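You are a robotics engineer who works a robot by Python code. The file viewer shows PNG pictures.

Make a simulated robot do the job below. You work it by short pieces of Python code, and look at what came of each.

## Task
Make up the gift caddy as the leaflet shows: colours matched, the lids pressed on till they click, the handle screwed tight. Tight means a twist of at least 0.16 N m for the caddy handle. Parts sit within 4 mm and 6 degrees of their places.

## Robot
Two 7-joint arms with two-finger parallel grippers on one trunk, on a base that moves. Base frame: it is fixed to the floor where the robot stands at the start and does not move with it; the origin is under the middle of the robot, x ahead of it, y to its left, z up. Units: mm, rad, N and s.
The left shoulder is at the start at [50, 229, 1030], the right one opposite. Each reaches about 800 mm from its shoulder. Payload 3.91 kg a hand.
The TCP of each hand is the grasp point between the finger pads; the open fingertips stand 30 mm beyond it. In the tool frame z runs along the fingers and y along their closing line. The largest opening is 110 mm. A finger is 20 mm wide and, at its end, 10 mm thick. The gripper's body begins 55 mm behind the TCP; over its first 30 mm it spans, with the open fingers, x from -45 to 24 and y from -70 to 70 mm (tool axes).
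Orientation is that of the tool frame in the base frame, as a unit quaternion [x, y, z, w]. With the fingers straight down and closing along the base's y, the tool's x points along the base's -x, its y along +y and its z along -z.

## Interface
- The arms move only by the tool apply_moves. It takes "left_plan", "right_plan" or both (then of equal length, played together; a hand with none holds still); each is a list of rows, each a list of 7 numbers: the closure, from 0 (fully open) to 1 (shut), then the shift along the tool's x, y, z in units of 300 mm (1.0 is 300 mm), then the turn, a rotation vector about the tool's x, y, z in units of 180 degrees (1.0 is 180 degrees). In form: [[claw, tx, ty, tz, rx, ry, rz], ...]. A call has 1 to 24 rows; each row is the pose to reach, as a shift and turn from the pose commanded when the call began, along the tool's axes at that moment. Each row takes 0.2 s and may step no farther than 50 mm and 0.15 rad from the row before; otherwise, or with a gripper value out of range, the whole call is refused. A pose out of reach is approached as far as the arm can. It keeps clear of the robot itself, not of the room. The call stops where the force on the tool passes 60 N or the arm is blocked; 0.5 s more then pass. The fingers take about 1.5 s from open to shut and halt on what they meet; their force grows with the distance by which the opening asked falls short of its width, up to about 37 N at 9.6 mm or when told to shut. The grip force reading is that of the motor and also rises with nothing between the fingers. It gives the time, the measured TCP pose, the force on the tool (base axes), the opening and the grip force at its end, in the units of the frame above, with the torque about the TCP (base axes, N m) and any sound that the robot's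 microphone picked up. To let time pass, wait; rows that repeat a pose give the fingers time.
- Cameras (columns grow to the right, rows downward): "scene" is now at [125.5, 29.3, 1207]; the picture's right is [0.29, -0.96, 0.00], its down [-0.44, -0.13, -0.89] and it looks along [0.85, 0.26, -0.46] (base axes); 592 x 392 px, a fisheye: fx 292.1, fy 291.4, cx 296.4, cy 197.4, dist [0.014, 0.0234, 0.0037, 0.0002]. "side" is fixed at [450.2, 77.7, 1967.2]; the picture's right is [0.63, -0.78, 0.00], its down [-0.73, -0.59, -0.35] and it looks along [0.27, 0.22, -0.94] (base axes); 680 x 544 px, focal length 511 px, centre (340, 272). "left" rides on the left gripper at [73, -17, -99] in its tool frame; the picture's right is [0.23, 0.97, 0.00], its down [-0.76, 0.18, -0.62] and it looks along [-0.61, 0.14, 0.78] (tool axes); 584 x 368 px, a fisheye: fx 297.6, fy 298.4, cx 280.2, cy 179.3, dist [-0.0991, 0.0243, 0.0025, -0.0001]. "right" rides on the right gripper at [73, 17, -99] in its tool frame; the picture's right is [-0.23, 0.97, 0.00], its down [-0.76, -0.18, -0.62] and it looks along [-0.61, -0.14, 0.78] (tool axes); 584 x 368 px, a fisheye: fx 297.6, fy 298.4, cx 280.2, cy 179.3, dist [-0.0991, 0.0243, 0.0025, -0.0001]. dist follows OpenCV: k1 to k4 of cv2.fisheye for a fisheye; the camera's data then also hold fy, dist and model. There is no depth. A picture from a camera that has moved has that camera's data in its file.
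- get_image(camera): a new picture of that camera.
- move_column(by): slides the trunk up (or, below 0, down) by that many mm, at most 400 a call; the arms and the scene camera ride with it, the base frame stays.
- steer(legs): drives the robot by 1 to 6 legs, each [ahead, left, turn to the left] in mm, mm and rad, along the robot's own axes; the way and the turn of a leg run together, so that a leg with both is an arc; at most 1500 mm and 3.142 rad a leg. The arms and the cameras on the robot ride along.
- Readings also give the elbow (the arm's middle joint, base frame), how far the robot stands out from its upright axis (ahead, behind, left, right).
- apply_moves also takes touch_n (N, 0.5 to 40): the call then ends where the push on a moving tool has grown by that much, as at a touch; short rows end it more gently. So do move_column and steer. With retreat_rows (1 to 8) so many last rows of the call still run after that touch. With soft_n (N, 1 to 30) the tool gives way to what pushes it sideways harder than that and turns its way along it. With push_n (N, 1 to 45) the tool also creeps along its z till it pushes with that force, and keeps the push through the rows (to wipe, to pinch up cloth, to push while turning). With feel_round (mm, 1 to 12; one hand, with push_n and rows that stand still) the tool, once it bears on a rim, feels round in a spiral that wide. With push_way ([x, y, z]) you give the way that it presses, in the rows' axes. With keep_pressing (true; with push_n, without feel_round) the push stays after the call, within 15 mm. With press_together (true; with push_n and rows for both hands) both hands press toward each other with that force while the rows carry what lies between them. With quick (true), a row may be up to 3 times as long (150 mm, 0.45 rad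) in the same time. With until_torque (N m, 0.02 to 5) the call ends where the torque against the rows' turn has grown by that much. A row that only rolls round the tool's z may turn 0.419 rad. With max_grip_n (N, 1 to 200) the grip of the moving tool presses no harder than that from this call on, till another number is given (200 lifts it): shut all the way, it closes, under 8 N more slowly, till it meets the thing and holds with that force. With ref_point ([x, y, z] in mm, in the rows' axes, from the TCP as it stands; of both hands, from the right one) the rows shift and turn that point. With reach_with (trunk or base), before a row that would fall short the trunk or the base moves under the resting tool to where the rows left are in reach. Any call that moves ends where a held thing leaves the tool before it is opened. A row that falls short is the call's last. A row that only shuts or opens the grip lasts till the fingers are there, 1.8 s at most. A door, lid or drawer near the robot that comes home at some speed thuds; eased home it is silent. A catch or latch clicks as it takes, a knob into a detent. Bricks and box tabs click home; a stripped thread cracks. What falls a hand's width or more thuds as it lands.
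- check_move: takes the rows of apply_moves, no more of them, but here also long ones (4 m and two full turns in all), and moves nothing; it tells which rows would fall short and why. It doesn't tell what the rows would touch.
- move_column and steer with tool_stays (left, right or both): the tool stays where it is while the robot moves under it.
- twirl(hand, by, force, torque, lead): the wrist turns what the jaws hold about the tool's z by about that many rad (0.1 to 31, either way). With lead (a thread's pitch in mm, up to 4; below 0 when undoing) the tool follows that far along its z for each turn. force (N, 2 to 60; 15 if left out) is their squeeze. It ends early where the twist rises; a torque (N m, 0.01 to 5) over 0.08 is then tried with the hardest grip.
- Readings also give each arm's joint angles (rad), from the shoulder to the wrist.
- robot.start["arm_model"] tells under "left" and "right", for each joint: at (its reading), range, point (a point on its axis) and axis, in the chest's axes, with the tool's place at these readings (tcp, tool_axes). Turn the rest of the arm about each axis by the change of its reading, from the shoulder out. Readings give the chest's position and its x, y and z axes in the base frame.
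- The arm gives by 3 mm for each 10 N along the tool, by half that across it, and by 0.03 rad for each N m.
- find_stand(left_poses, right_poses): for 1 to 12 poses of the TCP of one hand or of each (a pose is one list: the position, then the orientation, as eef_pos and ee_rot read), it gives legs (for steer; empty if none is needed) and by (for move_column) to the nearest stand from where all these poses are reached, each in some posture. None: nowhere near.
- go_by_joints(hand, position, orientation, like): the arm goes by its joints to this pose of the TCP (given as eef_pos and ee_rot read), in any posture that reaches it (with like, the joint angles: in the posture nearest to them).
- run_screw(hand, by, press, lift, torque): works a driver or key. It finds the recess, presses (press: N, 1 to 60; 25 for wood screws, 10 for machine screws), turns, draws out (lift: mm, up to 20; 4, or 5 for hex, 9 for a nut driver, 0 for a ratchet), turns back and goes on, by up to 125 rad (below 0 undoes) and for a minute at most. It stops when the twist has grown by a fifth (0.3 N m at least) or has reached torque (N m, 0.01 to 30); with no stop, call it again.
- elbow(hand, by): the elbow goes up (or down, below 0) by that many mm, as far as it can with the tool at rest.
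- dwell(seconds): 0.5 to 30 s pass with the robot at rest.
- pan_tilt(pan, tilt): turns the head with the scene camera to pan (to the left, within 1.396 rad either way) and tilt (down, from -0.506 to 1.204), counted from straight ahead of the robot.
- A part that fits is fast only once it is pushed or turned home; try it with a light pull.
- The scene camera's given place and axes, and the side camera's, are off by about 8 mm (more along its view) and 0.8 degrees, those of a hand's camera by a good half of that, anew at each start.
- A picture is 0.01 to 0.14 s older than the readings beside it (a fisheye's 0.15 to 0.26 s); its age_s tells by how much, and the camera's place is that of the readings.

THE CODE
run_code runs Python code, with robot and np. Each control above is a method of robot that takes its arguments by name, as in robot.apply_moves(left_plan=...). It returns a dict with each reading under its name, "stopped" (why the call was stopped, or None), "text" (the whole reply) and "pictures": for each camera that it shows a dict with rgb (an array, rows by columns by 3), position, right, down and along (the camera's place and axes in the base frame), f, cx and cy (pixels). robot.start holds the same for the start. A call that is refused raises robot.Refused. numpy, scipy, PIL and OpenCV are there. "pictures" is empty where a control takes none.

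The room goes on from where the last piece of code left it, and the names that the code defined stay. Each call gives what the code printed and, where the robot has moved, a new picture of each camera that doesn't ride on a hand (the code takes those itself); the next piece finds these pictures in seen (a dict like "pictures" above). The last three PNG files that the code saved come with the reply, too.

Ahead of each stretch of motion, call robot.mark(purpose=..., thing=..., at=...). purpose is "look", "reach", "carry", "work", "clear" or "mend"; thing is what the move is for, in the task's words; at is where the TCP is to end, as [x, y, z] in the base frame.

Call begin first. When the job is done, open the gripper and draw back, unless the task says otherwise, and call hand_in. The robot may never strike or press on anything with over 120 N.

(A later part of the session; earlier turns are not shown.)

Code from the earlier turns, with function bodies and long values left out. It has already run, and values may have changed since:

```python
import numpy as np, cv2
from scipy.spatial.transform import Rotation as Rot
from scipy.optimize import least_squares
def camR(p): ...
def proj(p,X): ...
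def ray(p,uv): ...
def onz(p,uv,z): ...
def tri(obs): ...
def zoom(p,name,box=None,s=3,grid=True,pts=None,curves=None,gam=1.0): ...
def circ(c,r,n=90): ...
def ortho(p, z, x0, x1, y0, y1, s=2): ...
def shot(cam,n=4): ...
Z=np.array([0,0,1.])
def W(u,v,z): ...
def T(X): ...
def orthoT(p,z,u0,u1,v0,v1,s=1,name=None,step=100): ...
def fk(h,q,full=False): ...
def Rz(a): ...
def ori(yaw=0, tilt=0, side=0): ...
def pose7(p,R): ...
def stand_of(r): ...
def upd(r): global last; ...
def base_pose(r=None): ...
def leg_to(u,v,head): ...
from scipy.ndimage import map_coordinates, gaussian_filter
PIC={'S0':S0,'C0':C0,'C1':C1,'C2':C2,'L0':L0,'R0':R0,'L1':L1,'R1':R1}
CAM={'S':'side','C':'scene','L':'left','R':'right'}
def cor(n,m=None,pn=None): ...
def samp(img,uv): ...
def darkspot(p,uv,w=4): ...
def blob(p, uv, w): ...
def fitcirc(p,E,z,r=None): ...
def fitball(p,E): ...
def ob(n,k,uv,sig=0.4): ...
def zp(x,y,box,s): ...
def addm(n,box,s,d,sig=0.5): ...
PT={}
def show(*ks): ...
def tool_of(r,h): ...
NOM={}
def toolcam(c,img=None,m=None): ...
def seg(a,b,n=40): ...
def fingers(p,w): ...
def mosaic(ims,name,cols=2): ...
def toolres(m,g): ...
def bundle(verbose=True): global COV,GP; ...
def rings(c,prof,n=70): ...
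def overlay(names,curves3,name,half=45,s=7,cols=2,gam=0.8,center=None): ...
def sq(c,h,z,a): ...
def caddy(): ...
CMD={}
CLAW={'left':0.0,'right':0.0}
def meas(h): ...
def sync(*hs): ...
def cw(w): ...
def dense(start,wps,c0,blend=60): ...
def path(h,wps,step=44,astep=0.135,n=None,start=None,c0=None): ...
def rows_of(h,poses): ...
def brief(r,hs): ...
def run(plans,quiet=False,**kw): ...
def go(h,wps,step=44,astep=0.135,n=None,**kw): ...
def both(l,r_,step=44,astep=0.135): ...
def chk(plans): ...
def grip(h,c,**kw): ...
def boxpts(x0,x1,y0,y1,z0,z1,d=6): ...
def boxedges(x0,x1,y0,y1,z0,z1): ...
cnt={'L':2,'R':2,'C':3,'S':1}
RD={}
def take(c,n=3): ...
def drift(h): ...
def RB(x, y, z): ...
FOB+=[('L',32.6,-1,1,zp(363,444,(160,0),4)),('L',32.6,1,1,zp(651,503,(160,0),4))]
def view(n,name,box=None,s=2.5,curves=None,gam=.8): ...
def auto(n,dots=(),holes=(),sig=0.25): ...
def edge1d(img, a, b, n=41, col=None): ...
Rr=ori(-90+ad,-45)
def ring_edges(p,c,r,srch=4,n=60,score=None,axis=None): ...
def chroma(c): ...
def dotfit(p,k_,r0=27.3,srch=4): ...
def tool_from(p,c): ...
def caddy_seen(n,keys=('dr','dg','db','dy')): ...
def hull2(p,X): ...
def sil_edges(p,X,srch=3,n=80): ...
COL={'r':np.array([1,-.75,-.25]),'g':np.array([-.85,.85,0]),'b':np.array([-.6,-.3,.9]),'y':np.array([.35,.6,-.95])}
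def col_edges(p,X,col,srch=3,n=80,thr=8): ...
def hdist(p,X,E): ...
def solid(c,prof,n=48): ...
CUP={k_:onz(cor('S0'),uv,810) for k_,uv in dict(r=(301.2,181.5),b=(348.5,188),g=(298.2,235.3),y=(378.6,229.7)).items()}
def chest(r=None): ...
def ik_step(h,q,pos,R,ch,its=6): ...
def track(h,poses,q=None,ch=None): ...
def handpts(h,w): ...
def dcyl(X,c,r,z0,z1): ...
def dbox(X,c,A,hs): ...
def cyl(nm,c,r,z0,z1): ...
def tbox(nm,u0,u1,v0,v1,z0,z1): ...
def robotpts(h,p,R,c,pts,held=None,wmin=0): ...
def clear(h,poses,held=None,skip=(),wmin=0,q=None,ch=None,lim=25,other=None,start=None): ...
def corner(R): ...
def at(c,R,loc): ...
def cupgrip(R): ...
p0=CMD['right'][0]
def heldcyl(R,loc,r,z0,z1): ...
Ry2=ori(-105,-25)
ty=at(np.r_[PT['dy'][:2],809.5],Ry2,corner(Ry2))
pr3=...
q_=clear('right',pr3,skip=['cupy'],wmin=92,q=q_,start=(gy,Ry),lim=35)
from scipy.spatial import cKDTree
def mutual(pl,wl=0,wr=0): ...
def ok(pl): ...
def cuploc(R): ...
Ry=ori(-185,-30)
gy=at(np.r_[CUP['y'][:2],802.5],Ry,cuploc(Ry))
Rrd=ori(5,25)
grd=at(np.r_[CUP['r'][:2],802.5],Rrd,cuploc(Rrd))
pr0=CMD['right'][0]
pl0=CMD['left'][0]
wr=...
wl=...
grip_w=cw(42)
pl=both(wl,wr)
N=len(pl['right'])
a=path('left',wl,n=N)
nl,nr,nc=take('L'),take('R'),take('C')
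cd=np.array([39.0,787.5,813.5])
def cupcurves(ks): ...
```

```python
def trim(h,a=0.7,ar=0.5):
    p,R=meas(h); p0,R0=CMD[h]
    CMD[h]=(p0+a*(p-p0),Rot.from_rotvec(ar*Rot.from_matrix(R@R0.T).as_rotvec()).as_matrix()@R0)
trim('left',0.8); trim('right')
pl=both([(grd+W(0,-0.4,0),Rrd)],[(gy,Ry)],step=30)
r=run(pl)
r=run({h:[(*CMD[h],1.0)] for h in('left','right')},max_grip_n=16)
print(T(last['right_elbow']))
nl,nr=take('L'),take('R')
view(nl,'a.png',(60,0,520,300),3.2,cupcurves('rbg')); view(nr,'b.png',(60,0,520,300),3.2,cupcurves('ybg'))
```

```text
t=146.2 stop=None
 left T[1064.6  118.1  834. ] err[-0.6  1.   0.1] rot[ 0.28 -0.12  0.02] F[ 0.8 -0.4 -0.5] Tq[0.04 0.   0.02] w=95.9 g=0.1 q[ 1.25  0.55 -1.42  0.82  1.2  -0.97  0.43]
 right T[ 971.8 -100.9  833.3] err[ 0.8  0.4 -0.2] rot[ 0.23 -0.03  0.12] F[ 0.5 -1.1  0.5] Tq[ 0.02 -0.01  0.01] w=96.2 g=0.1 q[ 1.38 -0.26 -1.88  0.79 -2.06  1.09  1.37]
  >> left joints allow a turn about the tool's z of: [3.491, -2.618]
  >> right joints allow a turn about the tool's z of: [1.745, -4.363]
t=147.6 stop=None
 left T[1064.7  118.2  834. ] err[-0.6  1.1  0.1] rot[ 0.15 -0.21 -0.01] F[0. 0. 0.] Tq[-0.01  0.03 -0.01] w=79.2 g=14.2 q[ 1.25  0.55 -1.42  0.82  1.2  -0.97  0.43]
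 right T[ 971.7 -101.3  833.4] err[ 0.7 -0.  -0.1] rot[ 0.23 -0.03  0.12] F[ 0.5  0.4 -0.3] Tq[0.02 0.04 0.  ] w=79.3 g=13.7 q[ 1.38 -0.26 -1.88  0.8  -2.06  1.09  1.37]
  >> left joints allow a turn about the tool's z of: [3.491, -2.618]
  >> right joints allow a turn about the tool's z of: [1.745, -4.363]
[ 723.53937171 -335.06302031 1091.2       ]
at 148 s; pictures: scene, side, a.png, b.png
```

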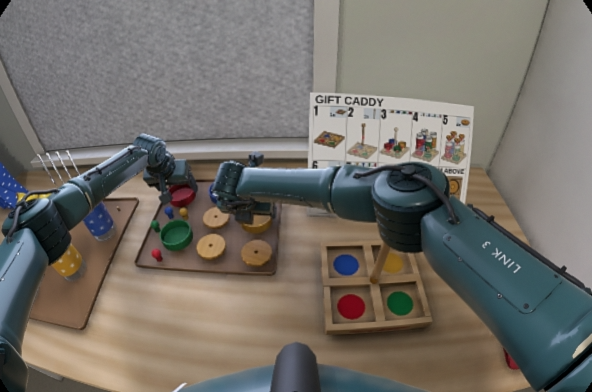

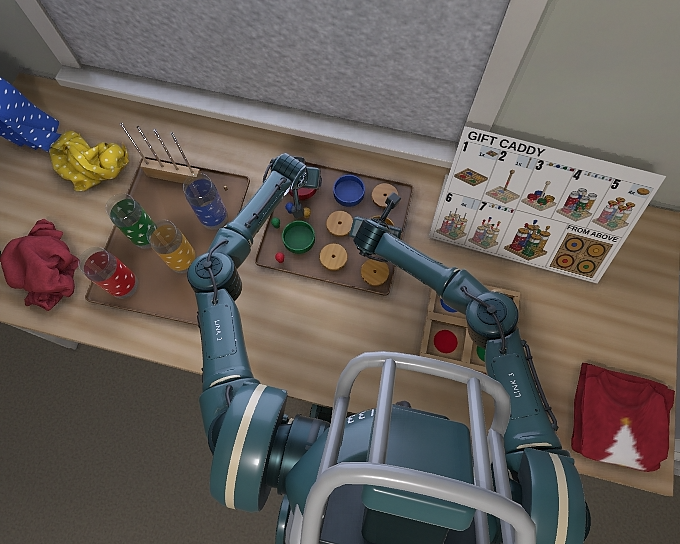

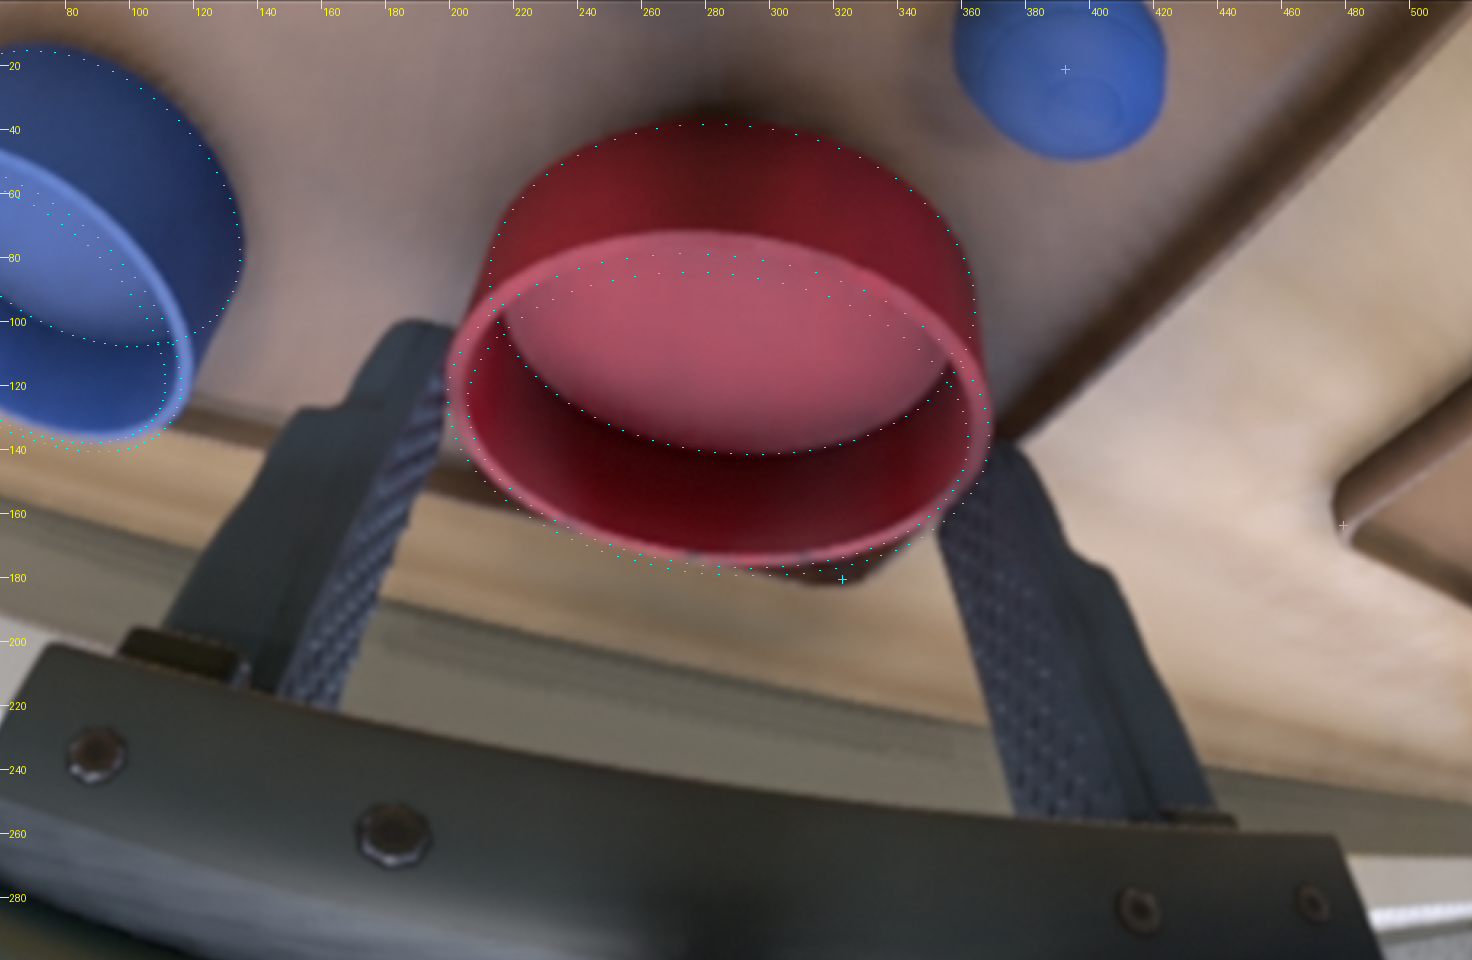

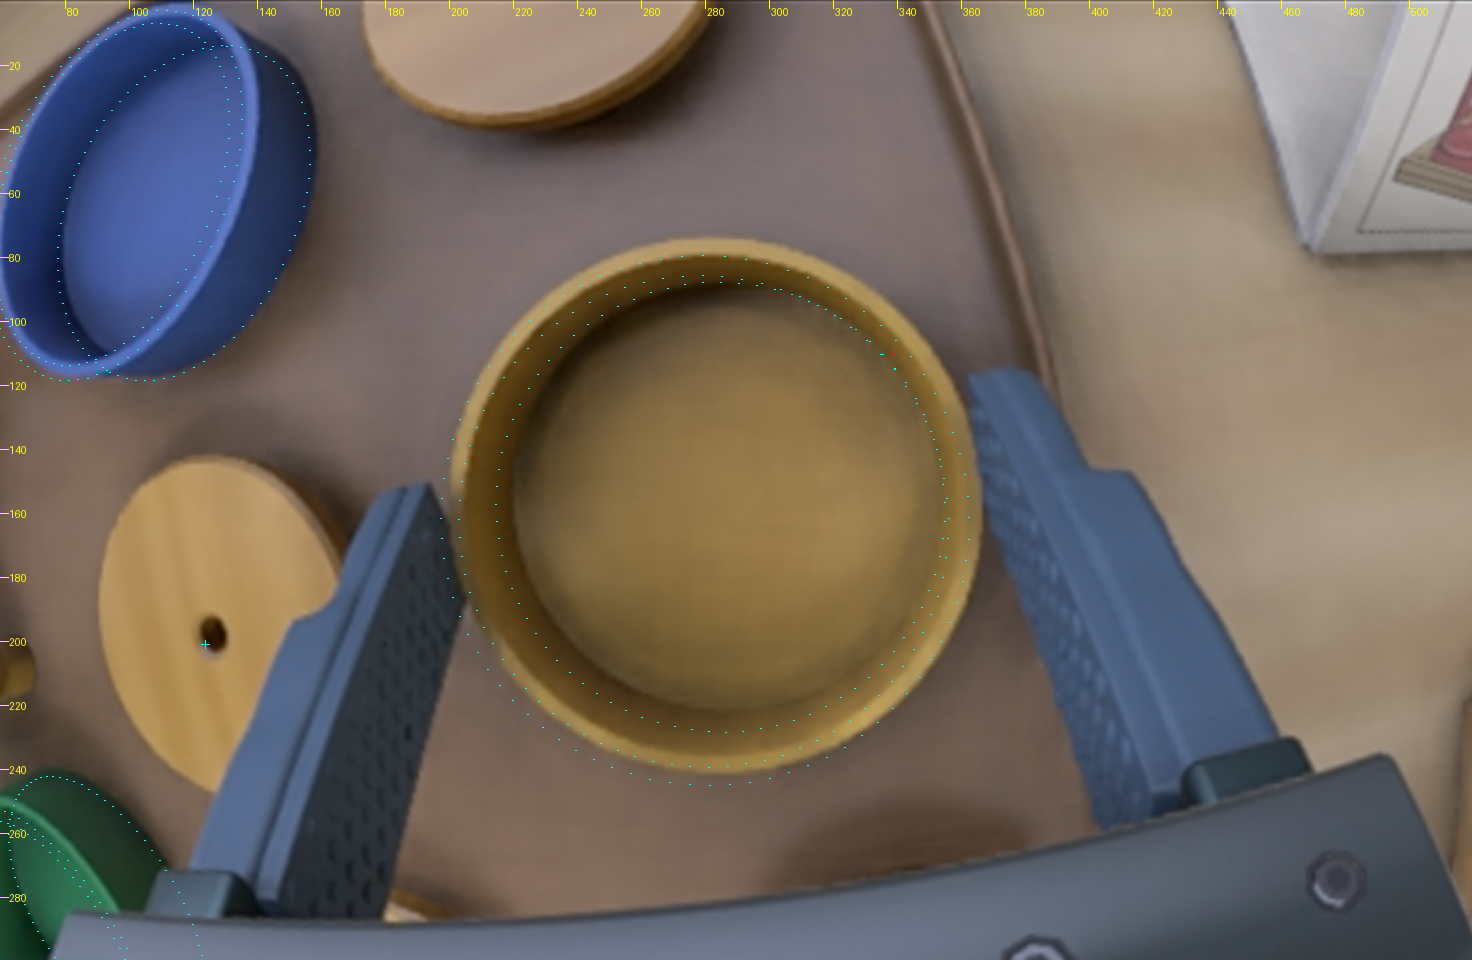

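```python
def ringfit(p,c,r,up,score,srch=6,free_tilt=False,n=90,thr=3,free_r=False,it=(1,.6,.4),mask=None):
    # circle of radius r with normal up, in p's frame; score: outward fall of this signal marks the edge
    c=np.array(c,float); up=np.array(up,float); x=np.r_[c,0,0,r]
    a=np.cross(up,[0,1,0]); a/=np.linalg.norm(a); b=np.cross(up,a); B=np.c_[a,b,up]
    def frame(x): return Rot.from_rotvec(a*x[3]+b*x[4]).as_matrix()@B
    for f_ in it:
        F=frame(x); q=dict(p); q['position']=F.T@(p['position']-x[:3]); 
        for k_ in('right','down','along'): q[k_]=F.T@p[k_]
        E,g,ci,co,ok_=ring_edges(q,[0,0,0],x[5],max(2,round(srch*f_)),n,score); ok_&=g>thr/4
        if mask is not None: ok_&=mask(E,ci,co)
        E=E[ok_]; D=ray(p,E)
        def res(y):
            F=frame(y); t=((y[:3]-p['position'])@F[:,2])/(D@F[:,2]); X=p['position']+D*t[:,None]-y[:3]
            rr=np.linalg.norm(X,axis=1); Xc=y[:3]+X*(y[5]/rr)[:,None]; tg=np.cross(F[:,2],X/rr[:,None])
            u0=proj(p,Xc); u1=proj(p,Xc+0.1*tg)-u0; u1/=np.linalg.norm(u1,axis=1)[:,None]; d=E-u0
            return np.r_[d[:,0]*u1[:,1]-d[:,1]*u1[:,0],y[3:5]/(0.15 if free_tilt else 1e-4),(y[5]-r)/(5 if free_r else 1e-3)]
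        s=least_squares(res,x,loss='soft_l1',f_scale=0.3,x_scale=[1,1,1,.01,.01,1]); x=s.x
    F=frame(x)
    return dict(c=x[:3],up=F[:,2],r=x[5],E=E,err=np.median(abs(s.fun[:-3])),curve=x[:3]+x[5]*circ([0,0,0],1,120)@F.T)
lum=lambda c:c.mean(-1)
def cup_in_hand(n,col,R,loc,free_tilt=False):
    pt=toolcam(n[0],PIC[n]); up=R.T@Z
    sc=lambda c:c@(COL[col]*0.6)+0.6*c.mean(-1)
    f=ringfit(pt,loc,39.4,up,sc,7,free_tilt); 
    print(n,'rim in tool',f['c'].round(2),'expected',np.round(loc,2),'world diff',T(R@(f['c']-loc)).round(2),'tilt',np.degrees(T(R@f['up'])[:2]).round(1),len(f['E']),round(f['err'],2))
    f['im']=zoom(pt,None,(180,40,390,260),3.4,pts=f['E'],curves=[proj(pt,f['curve'])]); return f
fl=cup_in_hand(nl,'r',Rrd,cuploc(Rrd)+Rrd.T@Z*11); fr=cup_in_hand(nr,'y',Ry,cuploc(Ry)+Ry.T@Z*11)
mosaic([fl['im'],fr['im']],'a.png')
Ry2=ori(-100,-30); Rrd2=ori(-45,25)
HV=820.5+14+16
ty=at(np.r_[PT['dy'][:2],HV],Ry2,fr['c']); trd=at(np.r_[PT['dr'][:2],HV],Rrd2,fl['c'])
wr=[(gy+[0,0,70],Ry,1.,30),(W(890,-225,1115),ori(-160,-30),1.,90),(W(850,-445,1115),ori(-110,-30),1.,90),(ty+[0,0,40],Ry2,1.,20),(ty,Ry2)]
wl=[(grd+[0,0,80],Rrd,1.,40),(W(860,60,960),ori(-10,25),1.,100),(trd+W(-25,35,50),Rrd2,1.,40),(trd,Rrd2)]
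pl=both(wl,wr)
hcy=heldcyl(Ry,fr['c'],39.5,-27,0); hcr=heldcyl(Rrd,fl['c'],39.5,-27,0)
clear('left',pl['left'],hcr,['cupr','table'],79); clear('right',pl['right'],hcy,['cupy','table'],79); mutual(pl,79,79); ok(pl)
```

```text
L13 rim in tool [ 3.7  -0.64 22.2 ] expected [ 4.44 -0.   20.45] world diff [ 1.46 -0.52 -1.27] tilt [-0.  0.] 90 0.15
R10 rim in tool [-0.68  0.39 23.42] expected [-3.63  0.   20.97] world diff [ 3.73 -0.71 -0.64] tilt [-0.  0.] 89 0.1
left 21 rows; ik err 0.0 q [ 1.24  0.15 -1.64  1.91  0.86 -1.34  1.04] limit margin [1.6  0.55 0.93 0.26 1.65 0.56 1.91] elbow [ 726.   52. 1050.]
    [(16.5, 'held', 'base', 20), (22.8, 'held', 'rod', 20)]
right 21 rows; ik err 0.0 q [ 1.3   1.06 -1.59  1.78 -1.37  0.96 -0.82] limit margin [1.1  0.16 0.7  0.64 0.81 0.65 1.62] elbow [ 594. -692. 1106.]
    [(16.5, 'held', 'base', 20), (19.7, 'finger', 'lc', 0), (20.8, 'finger', 'rod', 20), (22.8, 'held', 'rod', 19), (23.7, 'finger', 'knob', 16)]
between the arms (80, 'finger', 'finger', 20)
every row is in reach
at 148 s; pictures: scene, side, a.png
```

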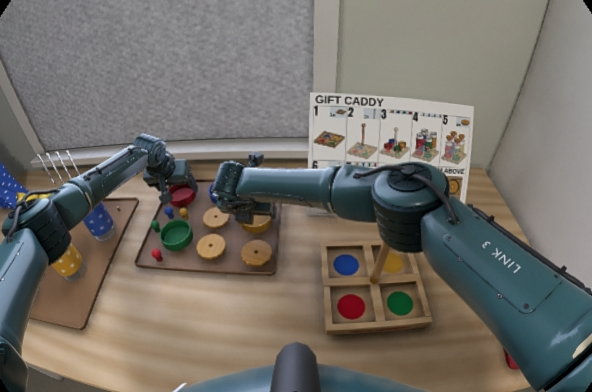

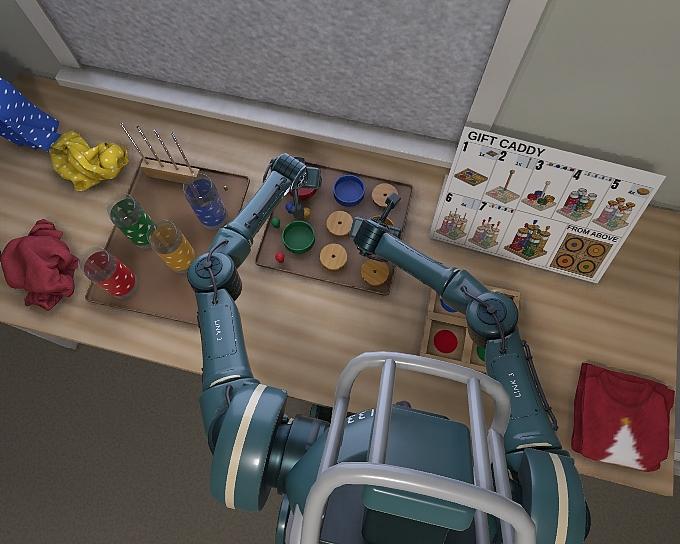

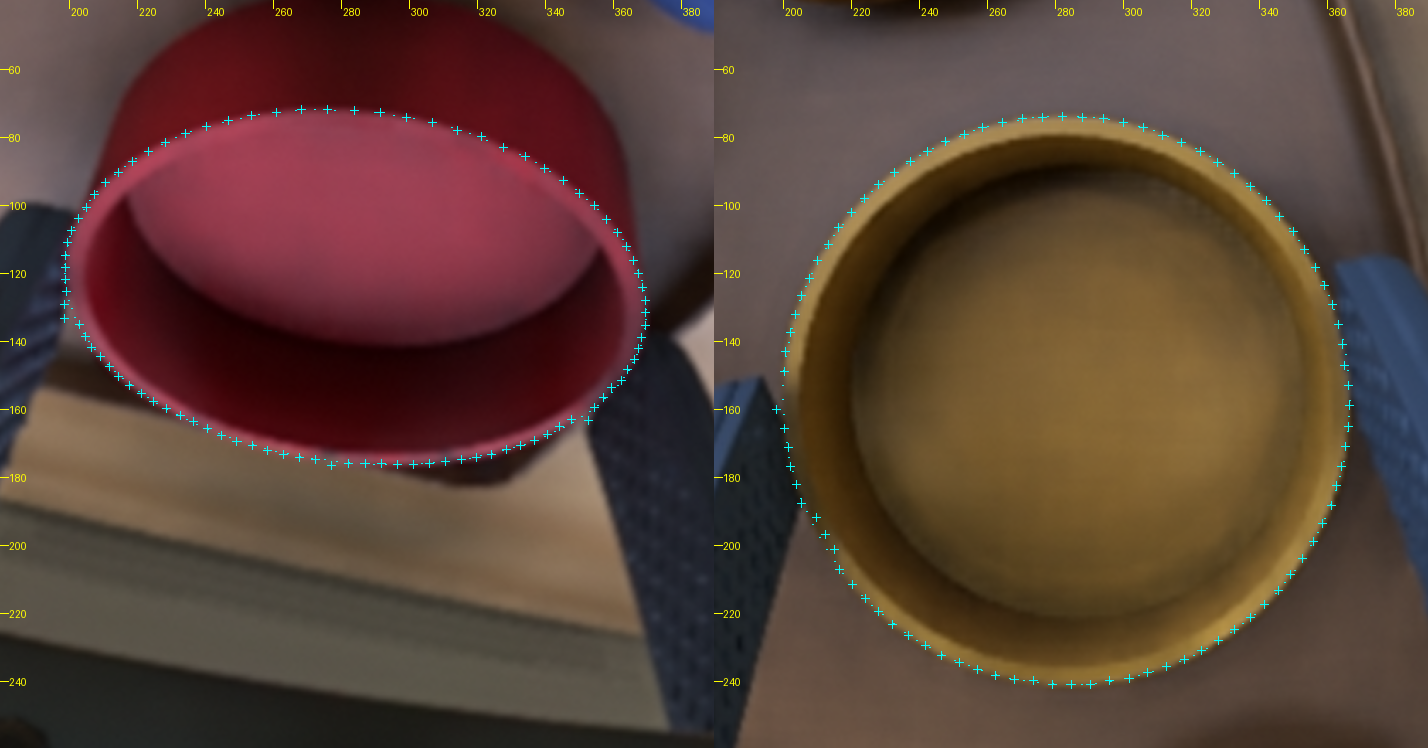

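```python
g_=robot.get_image(camera='right'); print(g_['text'],g_['taken'])
for c,h in(('L','left'),('R','right')):
    a=[];b=[]
    for n in PIC:
        if n[0]==c and n in RD:
            t,R=tool_of(RD[n],h); p=PIC[n]; a.append(R.T@(p['position']-t)); b.append(camR(p)@R)
            print(n,a[-1].round(1),np.degrees(Rot.from_matrix(NOM[c][1].T@b[-1]).as_rotvec()).round(2))
    print(np.mean(a,0),np.std(a,0),NOM[c][0],np.degrees(Rot.from_matrix(NOM[c][1].T@Rot.from_matrix(b).mean().as_matrix()).as_rotvec()))
```

```text
taken 
L0 [ 72.1 -16.7 -98.3] [ 0.05  0.01 -0.01]
L1 [ 70.7 -16.9 -97.5] [-0.05 -0.01  0.01]
L2 [ 73.1 -18.1 -99.6] [-0.11 -0.05  0.08]
L3 [ 73.4 -18.4 -98.4] [ 0.1  -0.14  0.05]
L4 [ 74.2 -17.6 -98.9] [-0.03  0.03  0.06]
L5 [ 75.  -16.3 -98.3] [-0.08  0.13  0.14]
L6 [  72.5  -17.9 -100. ] [-0.03  0.21  0.07]
L7 [  72.4  -17.9 -100. ] [-0.04  0.16  0.04]
L8 [ 72.2 -16.3 -99.1] [-0.07  0.15  0.1 ]
L9 [ 74.6 -16.9 -98.8] [-0.24  0.18 -0.11]
L10 [ 74.5 -16.8 -98.1] [-0.    0.19 -0.02]
L11 [  71.4  -16.6 -100.3] [-0.01  0.11  0.09]
L12 [ 72.8 -18.  -99.3] [-0.01  0.08 -0.07]
L13 [ 73.6 -17.5 -98.5] [ 0.   -0.1   0.04]
[ 73.03061933 -17.2683437  -98.94318878] [1.2089291  0.70785528 0.78516617] [ 71.42444646 -16.78227487 -97.9       ] [-0.03642861  0.06725273  0.03419559]
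R0 [ 73.7  17.5 -97.7] [-0.02  0.01  0.01]
R1 [ 72.9  17.2 -99. ] [ 0.02 -0.01 -0.01]
R2 [ 72.3  15.9 -97.8] [-0.04 -0.04 -0.03]
R3 [ 73.1  15.8 -98.2] [-0.03  0.11  0.07]
R4 [ 71.7  15.3 -98.5] [-0.04 -0.05 -0.08]
R5 [ 71.9  15.4 -98.4] [-0.16  0.03  0.01]
R6 [ 71.6  15.2 -98.5] [ 0.   -0.08 -0.08]
R7 [ 71.8  15.4 -98.4] [-0.19  0.01  0.02]
R8 [ 71.7  15.3 -98.6] [-0.05 -0.05 -0.07]
R9 [ 71.5  17.6 -99.2] [-0.13  0.03 -0.1 ]
R10 [ 71.5  18.9 -99.6] [0.05 0.05 0.11]
[ 72.15050622  16.30454556 -98.54645363] [0.71060749 1.19508308 0.52612791] [ 73.29017147  17.32883463 -98.35      ] [-0.05347468  0.0009756  -0.01382308]
at 148 s; pictures: none, as the robot has not moved
```

```python
for c,h,t0 in(('L','left',(73.0,-17.1,-98.9)),('R','right',(72.7,16.8,-98.8))):
    b=[camR(PIC[n])@tool_of(RD[n],h)[1] for n in PIC if n[0]==c and n in RD]
    NOM[c]=(np.array(t0),Rot.from_matrix(b).mean().as_matrix())
def fuse(n):
    c=n[0]; p=PIC[n]
    if c not in'LR' or p.get('fused'): return
    t,R=tool_of(RD[n],CAM[c]); p['position']=(p['position']+t+R@NOM[c][0])/2
    p['right'],p['down'],p['along']=Rot.from_matrix([camR(p),NOM[c][1]@R.T]).mean([1,0.6]).as_matrix(); p['fused']=True
for n in PIC:
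    if n in RD: fuse(n)
def take(c,n=3):
    nm=c+str(cnt[c]); cnt[c]+=1; PIC[nm]=shot(CAM[c],n); RD[nm]=last; fuse(nm); return nm
auto('R9',(),('ld',)); auto('R10',(),('lc',)); auto('L3',(),('lc','ld'))
addm('R9',(60,0),3.2,dict(ty=(103,641),tb=(24,655),tg=(34,805)),0.6)
for n in('L6','R3','L10'):
    p=cor(n)
    for k_ in('dr','dg','db','dy'):
        f=dotfit(p,k_)
        if f and f[1]>=40 and f[2]<0.3: ob(n,k_,proj(p,f[0])[0],0.35); print(n,k_,T(f[0]-PT[k_]).round(1),f[1:])
FOB+=[('R',38.5,-1,1,zp(421,636,(140,0),4.5)),('R',38.5,1,1,zp(804,562,(140,0),4.5)),('R',38.5,-1,-1,zp(472,778,(140,0),4.5))]
old={k_:PT[k_].copy() for k_ in PT}
bundle(); show('dr','dg','db','dy','la','lb','lc','ld','tr','tg','tb','ty','s1','s4'); cc,ca=caddy()
dl=np.mean([PT[k_]-old[k_] for k_ in('la','lc','ld','tb')],0); print(T(dl))
for k_ in CUP: CUP[k_]=CUP[k_]+dl
fl=cup_in_hand(nl,'r',Rrd,cuploc(Rrd)+Rrd.T@Z*11); fr=cup_in_hand(nr,'y',Ry,cuploc(Ry)+Ry.T@Z*11)
```

```text
R9 ld [ 0.2 -0.1]
R10 lc [ 0.8 -4.3]
L3 lc [0.5 0.4]
L3 ld [0.1 0.1]
L6 dy [ 2. -2.  0.] (52, np.float64(0.18667237350834043))
R3 dy [ 1.5 -0.5  0. ] (49, np.float64(0.2923350534688893))
L10 dy [0.4 0.7 0. ] (59, np.float64(0.23967235372288798))
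cost 141.2 dof 313 GP [ 9.570e+00  9.700e-01  2.939e+01  2.343e+01 -6.501e+01  2.516e+01
  4.591e+01 -1.700e-01 -6.000e-02 -7.000e-02  5.000e-02  2.200e-01
  2.700e-01]
S [ 0.8 -4.8  5.3] [-0.32 -0.16  0.44] sd [3.4 3.6 1.4] [0.16 0.15 0.05]
C [  3.5  -7.7 -13.3] [-0.14 -0.4   0.83] sd [1.4 1.6 1. ] [0.12 0.11 0.08]
L [-1.1 -0.   4.6] [-0.08  0.23 -0.15] sd [0.4 0.6 0.7] [0.08 0.07 0.05]
R [ 0.1 -6.9  7.6] [ 0.2   0.13 -0.49] sd [0.4 0.5 0.7] [0.08 0.07 0.05]
dr [ 744.  -306.9  792.3] [0.4 0.4 0.8]
dg [ 743.4 -406.6  792.3] [0.4 0.4 0.8]
db [ 844.  -307.3  792.3] [0.4 0.4 0.8]
dy [ 843.6 -407.3  792.4] [0.4 0.4 0.8]
la [892.5  -6.1 800.7] [0.4 0.4 0.9]
lb [ 875.6 -113.5  800.7] [0.4 0.4 0.9]
lc [983.6  -2.1 800.5] [0.4 0.4 0.9]
ld [1085.7  -97.9  800.7] [0.5 0.4 0.9]
tr [860.  120.4 808.1] [0.6 0.6 0.9]
tg [949.  153.8 808.3] [0.5 0.6 0.9]
tb [997.  130.  808.1] [0.5 0.5 0.9]
ty [992.5  86.1 808.2] [0.5 0.5 0.9]
s1 [1027.3  390.6  998.5] [0.6 0.8 1.1]
s4 [1026.3  510.3  998.5] [0.8 1.2 1.1]
[ 1.69656152 -0.01263837 -1.7549417 ]
L13 rim in tool [ 3.82 -0.4  22.07] expected [ 4.44 -0.   20.45] world diff [ 1.28 -0.29 -1.2 ] tilt [-0.  0.] 90 0.14
R10 rim in tool [-1.260e+00  2.000e-02  2.311e+01] expected [-3.63  0.   20.97] world diff [ 3.11 -0.29 -0.66] tilt [-0.  0.] 89 0.09
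at 148 s; pictures: none, as the robot has not moved
```

```python
trim('left',.5);trim('right',.5)
cd=np.array([39.4,785.5,812.3])
HV=806.3+27+9
ty=at(np.r_[PT['dy'][:2],HV],Ry2,fr['c']); trd=at(np.r_[PT['dr'][:2],HV],Rrd2,fl['c'])
wr=[(gy+[0,0,70],Ry,1.,30),(W(890,-225,1115),ori(-160,-30),1.,90),(W(850,-445,1115),ori(-110,-30),1.,90),(ty+[0,0,40],Ry2,1.,20),(ty,Ry2)]
wl=[(grd+[0,0,80],Rrd,1.,40),(W(860,60,960),ori(-10,25),1.,100),(trd+W(-25,35,50),Rrd2,1.,40),(trd,Rrd2)]
pl=both(wl,wr,step=42)
robot.mark(purpose='carry',thing='yellow cup and red cup',at=list(ty))
r=run(pl)
nl,nr,nc=take('L'),take('R'),take('C')
fl=cup_in_hand(nl,'r',Rrd2,fl['c'],True); fr=cup_in_hand(nr,'y',Ry2,fr['c'],True)
def caddycurves():
    zt=cc[2]+14; return [sq(cc,102,zt,ca)]+[sq(PT[k],41,zt,ca) for k in('dr','dg','db','dy')]+[circ(PT[k],27.3) for k in('dr','dg','db','dy')]
cv_=caddycurves()
view(nl,'a.png',(60,0,520,300),3.2,cv_); view(nr,'b.png',(60,0,520,300),3.2,cv_); view(nc,'c.png',(300,210,470,350),8,cv_)
```

```text
t=152.4 stop=None
 left T[ 739.5 -303.   863.2] err[-0.6 -0.6 -0.7] rot[-0.02  0.11 -0.05] F[ 0.2  0.  -0.5] Tq[-0.    0.02  0.03] w=79.1 g=13.8 q[ 1.23  0.15 -1.65  1.9   0.84 -1.32  1.03]
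 right T[ 842.1 -415.9  863.6] err[0.4 1.7 0.7] rot[ 0.04  0.2  -0.08] F[-0.3 -0.1  0.5] Tq[-0.05 -0.03  0.04] w=78.8 g=14.3 q[ 1.27  1.05 -1.58  1.76 -1.38  0.95 -0.82]
  >> left joints allow a turn about the tool's z of: [4.538, -2.618]
  >> right joints allow a turn about the tool's z of: [3.84, -2.094]
L14 rim in tool [ 3.54 -0.31 22.43] expected [ 3.82 -0.4  22.07] world diff [ 0.35 -0.22 -0.21] tilt [-0.2  0.2] 66 0.19
R11 rim in tool [-3.07  0.21 26.52] expected [-1.260e+00  2.000e-02  2.311e+01] world diff [ 0.21  0.11 -3.86] tilt [ 1.1 -0.2] 82 0.13
at 152 s; pictures: scene, side, a.png, b.png, c.png
```

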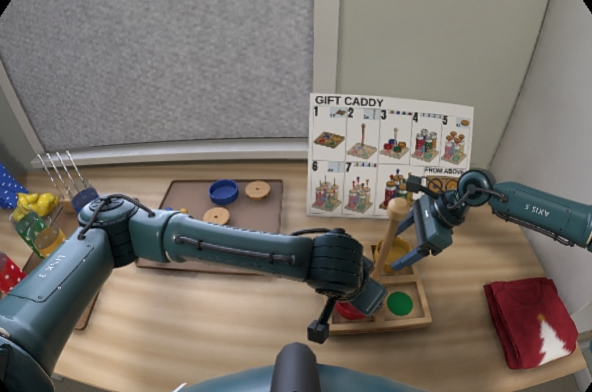

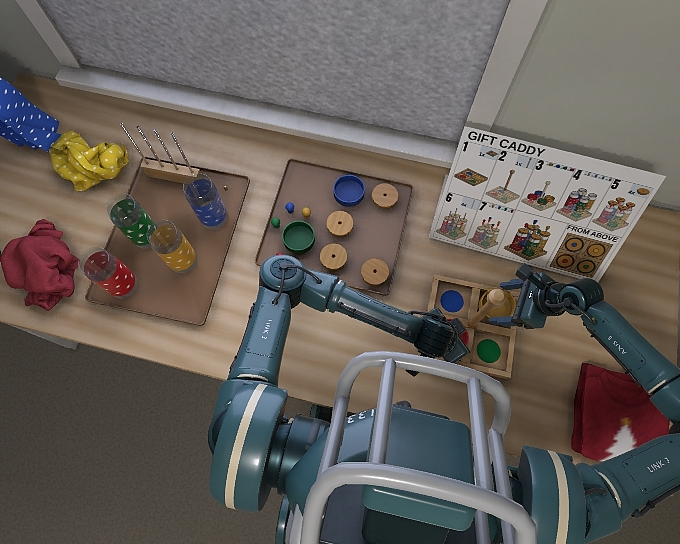

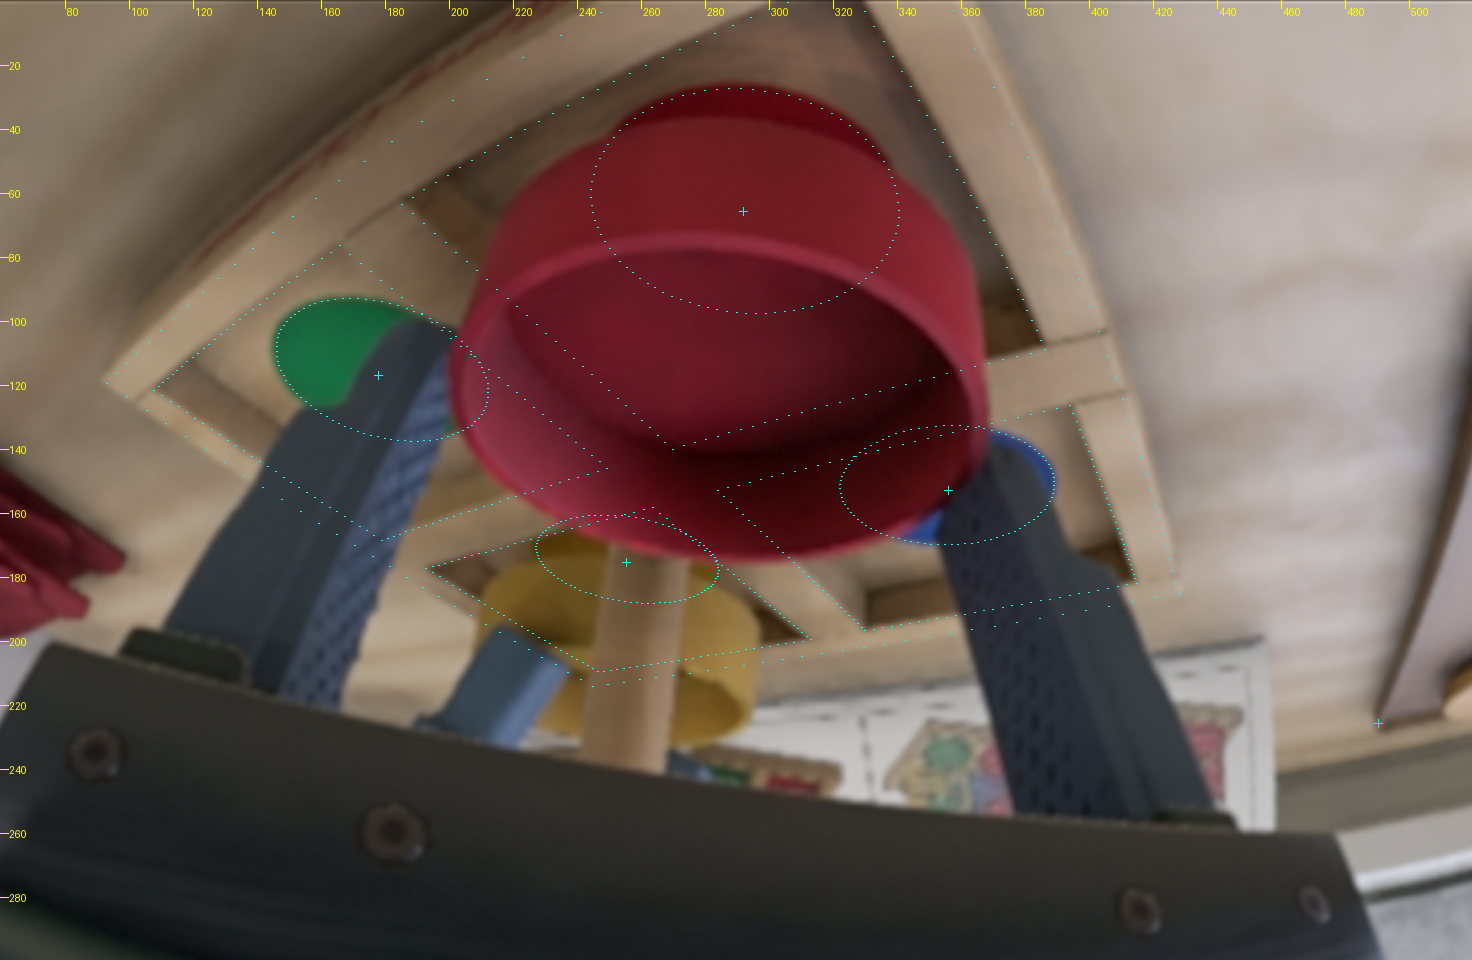

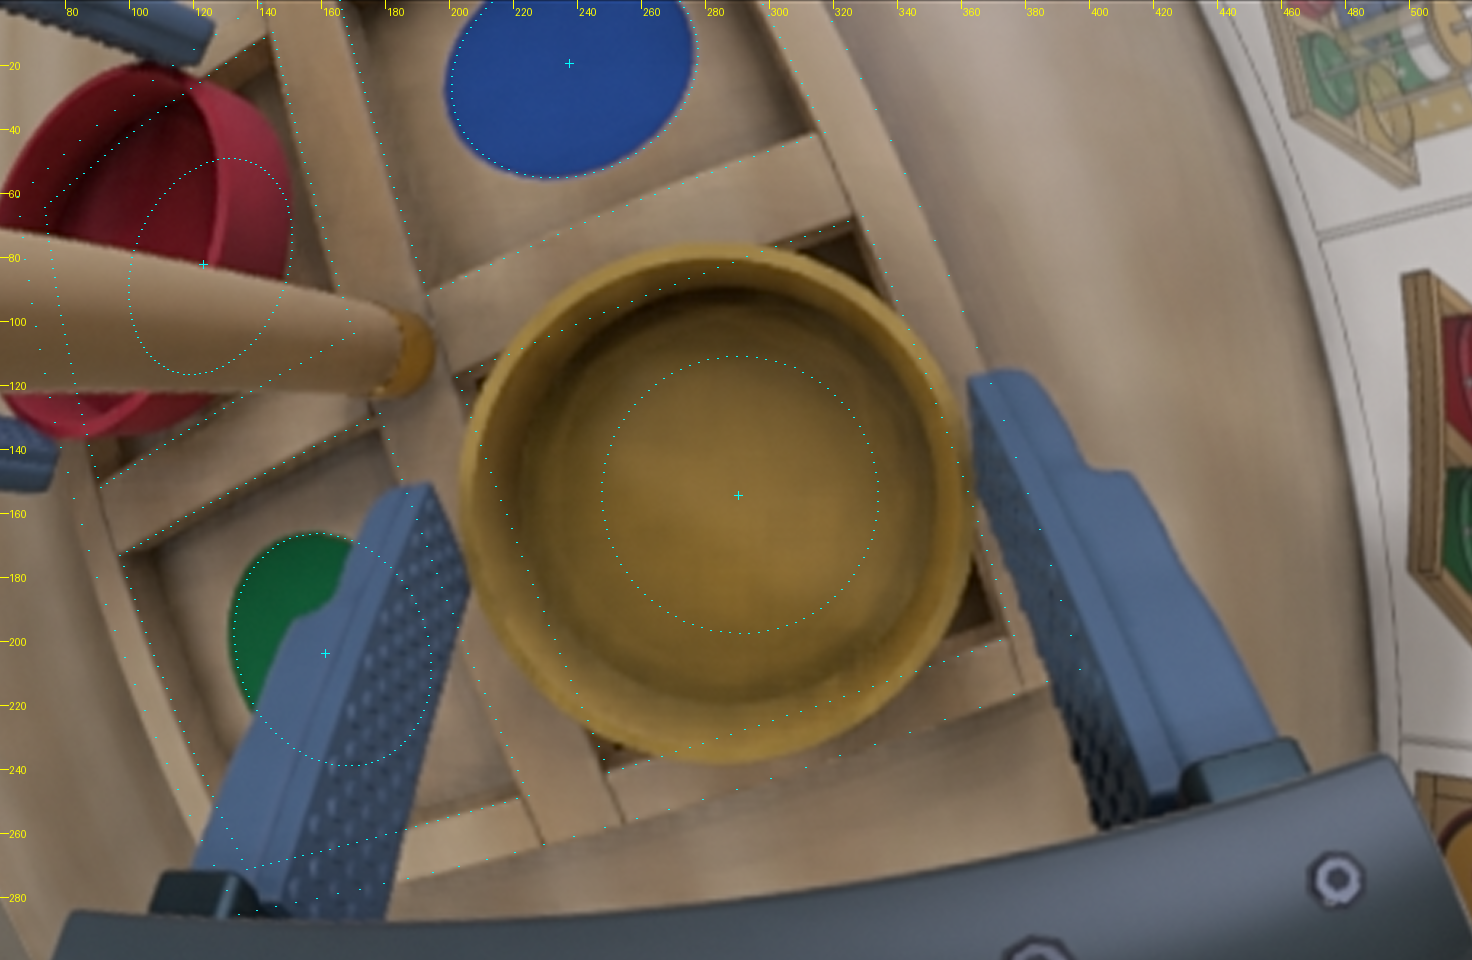

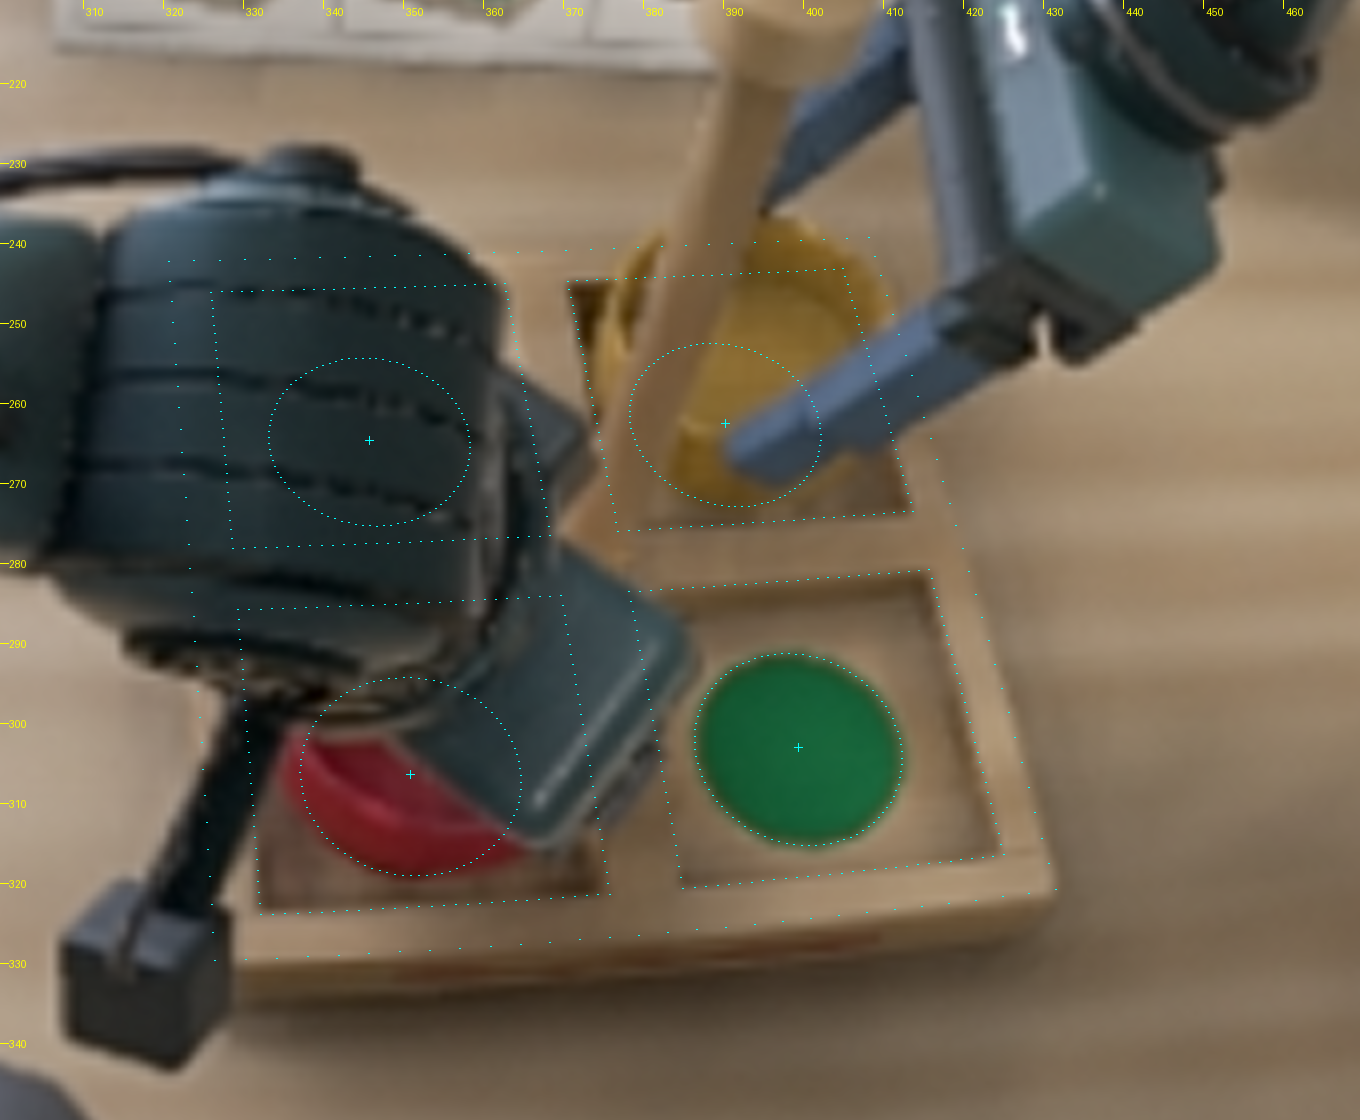

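```python
def line_edges(p,curves,srch=3):
    X=[];Nn=[];E=[];G=[]
    H,W_=p['rgb'].shape[:2]
    for c in curves:
        uv=proj(p,c); tg=np.gradient(uv,axis=0); tg/=np.linalg.norm(tg,axis=1)[:,None]+1e-9; nr=np.c_[tg[:,1],-tg[:,0]]
        s=np.arange(-srch-2,srch+2.01,0.25); Pp=uv[:,None]+nr[:,None]*s[None,:,None]
        ok_=(Pp[...,0].min(1)>0)&(Pp[...,0].max(1)<W_-1)&(Pp[...,1].min(1)>0)&(Pp[...,1].max(1)<H-1)
        col=gaussian_filter(np.mean([samp(p['rgb'],Pp+d*tg[:,None]) for d in(-1,0,1)],0),(0,2,0)); g=np.linalg.norm(np.gradient(col,axis=1),axis=2)
        j=np.argmax(g[:,8:-8],1)+8; i=np.arange(len(uv)); d=np.clip((g[i,j-1]-g[i,j+1])/(2*(g[i,j-1]-2*g[i,j]+g[i,j+1])-1e-9),-1,1)
        ok_&=(j>8)&(j<len(s)-9)&(g[i,j]>2.0)
        X.append(c[ok_]); Nn.append(nr[ok_]); E.append((uv+nr*(s[j]+.25*d)[:,None])[ok_])
    return np.vstack(X),np.vstack(Nn),np.vstack(E)
def caddy_lines():
    zt=cc[2]+14; out=[circ(PT[k],27.3,70) for k in('dr','dg','db','dy')]
    for c,hh in[(cc,102)]+[(PT[k],41) for k in('dr','dg','db','dy')]:
        q=sq(c,hh,zt,ca); out+=[q[i*30+1:i*30+29] for i in range(4)]
    return out
def locate(n,curves,hide=None,srch=3,pic=False):
    # shift of the model as seen in picture n (what to add to model points)
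    p=cor(n); d=np.zeros(3)
    for sr in(srch,2,1.5):
        X,Nn,E=line_edges(p,[c+d for c in curves],sr); X=X-d
        if hide is not None: m=~hide(E); X,Nn,E=X[m],Nn[m],E[m]
        f=lambda y:np.r_[((proj(p,X+y)-E)*Nn).sum(1),y/[5,5,1.0]]
        s=least_squares(f,d,loss='cauchy',f_scale=0.35); d=s.x
    good=abs(s.fun[:-3])<0.5; print(n,'shift',T(d).round(2),good.sum(),'of',len(good))
    return (d,zoom(p,None,(60,0,520,300),1.6,pts=E[good])) if pic else d
def hider(n,solids):
    # image areas covered by the gripper and by convex solids given in the base frame
    p=cor(n); c=n[0]; m=np.zeros(p['rgb'].shape[:2],np.uint8)
    def fill(uv): cv2.fillConvexPoly(m,cv2.convexHull(np.round(uv).astype(np.int32)),1)
    if c in'LR':
        tc=toolcam(c); w=RD[n][CAM[c]+'_width']
        for s in(-1,1): fill(proj(tc,boxpts(-11,11,s*w/2,s*(w/2+17),-55,31,10)))
        top=proj(tc,seg([24,-75,-55],[24,75,-55],40)); cv2.fillPoly(m,[np.round(np.vstack([top,[[600,400],[-20,400]]])).astype(np.int32)],1)
    for X in solids: fill(proj(p,X))
    m=cv2.dilate(m,np.ones((7,7),np.uint8))
    return lambda E:m[np.clip(E[:,1].round().astype(int),0,m.shape[0]-1),np.clip(E[:,0].round().astype(int),0,m.shape[1]-1)]>0
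def worldof(n,loc): 
    t,R=tool_from(cor(n),n[0]); return t+R@loc
cw_r=worldof(nl,fl['c']); cw_y=worldof(nr,fr['c'])
sol=[solid(cw_r,[(40,cw_r[2]),(40,cw_r[2]-28)]),solid(cw_y,[(40,cw_y[2]),(40,cw_y[2]-28)]),solid(cc,[(9,806),(9,900)])]
dl_,i1=locate(nl,caddy_lines(),hider(nl,sol),pic=True); dr_,i2=locate(nr,caddy_lines(),hider(nr,sol),pic=True); mosaic([i1,i2],'a.png')
cl=PT['dr']+dl_-cw_r; cr=PT['dy']+dr_-cw_y; print(T(cl).round(2),T(cr).round(2))
```

```text
L14 shift [-1.32  0.8   0.26] 187 of 243
R11 shift [-0.55  0.45  1.08] 203 of 285
[ -1.3    1.5  -49.21] [ -1.13  -1.4  -45.76]
at 152 s; pictures: a.png
```

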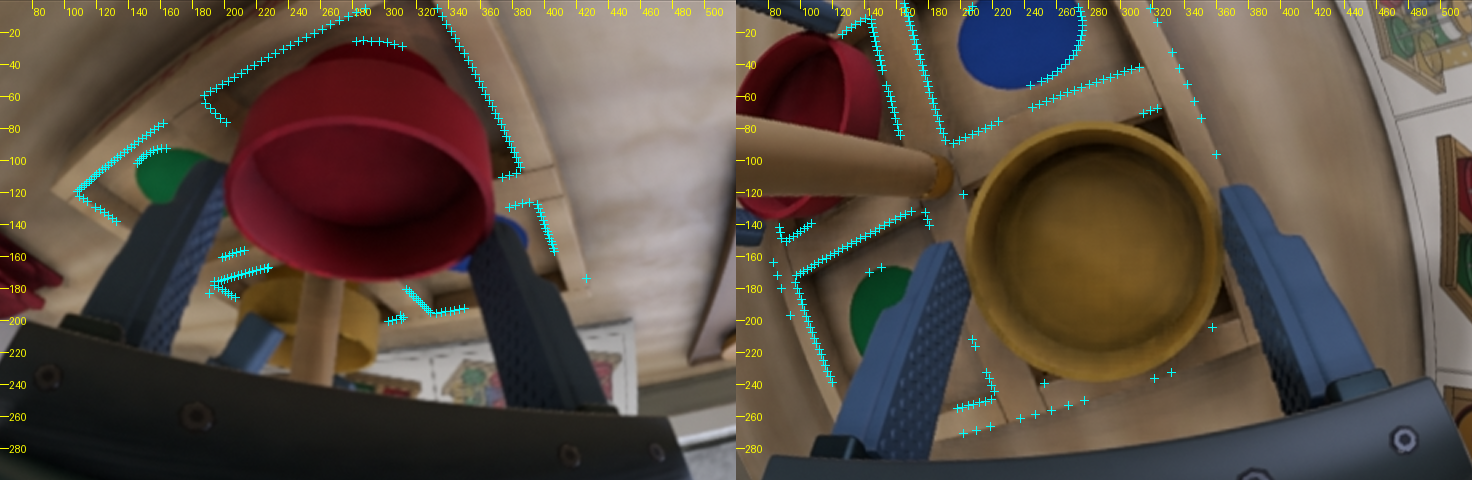

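```python
def lower(h,corr,dz,first=3,N=5,c=None):
    p,R=CMD[h]; p=p+np.r_[corr[:2],0]; c=CLAW[h] if c is None else c
    return [(p+[0,0,-d],R,c) for d in np.linspace(first,dz,N)]
def runt(plans,**kw):
    # like run, but after a touch the aim keeps its sideways place
    z0={h:meas(h)[0][2]-CMD[h][0][2] for h in plans}
    r=run(plans,**kw)
    if r['stopped']:
        for h,p in plans.items(): CMD[h]=(np.r_[p[-1][0][:2],meas(h)[0][2]-z0[h]],p[-1][1])
    return r
z0={h:meas(h)[0][2] for h in CMD}
r=runt({'left':lower('left',cl,23.5,2),'right':lower('right',cr,20.3,1)},touch_n=4)
print({h:meas(h)[0][2]-z0[h] for h in CMD})
nl,nr=take('L'),take('R')
fl=cup_in_hand(nl,'r',Rrd2,fl['c'],True); fr=cup_in_hand(nr,'y',Ry2,fr['c'],True)
print(T(worldof(nl,fl['c'])-PT['dr']),T(worldof(nr,fr['c'])-PT['dy']))
view(nl,'a.png',(60,0,520,300),2.5); view(nr,'b.png',(60,0,520,300),2.5)
```

```text
t=153.7 stop=stopped in row 4 (left hand): the force on the tool changed by as much as was asked; the commanded pose now lies on the row's line, as far along as the tool got
 left T[ 739.1 -301.6  855.1] err[ 0.3 -0.6 14.7] rot[-0.02  0.11 -0.05] F[-0.6 -0.5 -1.2] Tq[ 0.    0.01 -0.01] w=79.1 g=13.4 q[ 1.21  0.16 -1.66  1.9   0.82 -1.31  1.03]
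 right T[ 841.4 -419.4  856.4] err[ 0.7 -0.4 13.8] rot[ 0.08  0.12 -0.19] F[-0.1  0.3  0.6] Tq[ 0.    0.   -0.01] w=78.8 g=14.0 q[ 1.26  1.05 -1.58  1.76 -1.39  0.94 -0.84]
  >> left joints allow a turn about the tool's z of: [4.189, -2.618]
  >> right joints allow a turn about the tool's z of: [3.84, -2.094]
  >> stopped in row 4 (left hand): the force on the tool changed by as much as was asked; the commanded pose now lies on the row's line, as far along as the tool got
{'left': np.float64(-8.100000000000023), 'right': np.float64(-7.2000000000000455)}
L15 rim in tool [ 3.65 -0.32 22.3 ] expected [ 3.54 -0.31 22.43] world diff [-0.12  0.1   0.07] tilt [-1.7  1.6] 72 0.21
R12 rim in tool [-3.01  0.16 26.45] expected [-3.07  0.21 26.52] world diff [-0.05  0.03  0.09] tilt [ 0.7 -0. ] 85 0.13
[-0.69809481  1.2576371  41.26487973] [-0.08498303 -0.85445722 39.19465176]
at 154 s; pictures: scene, side, a.png, b.png
```

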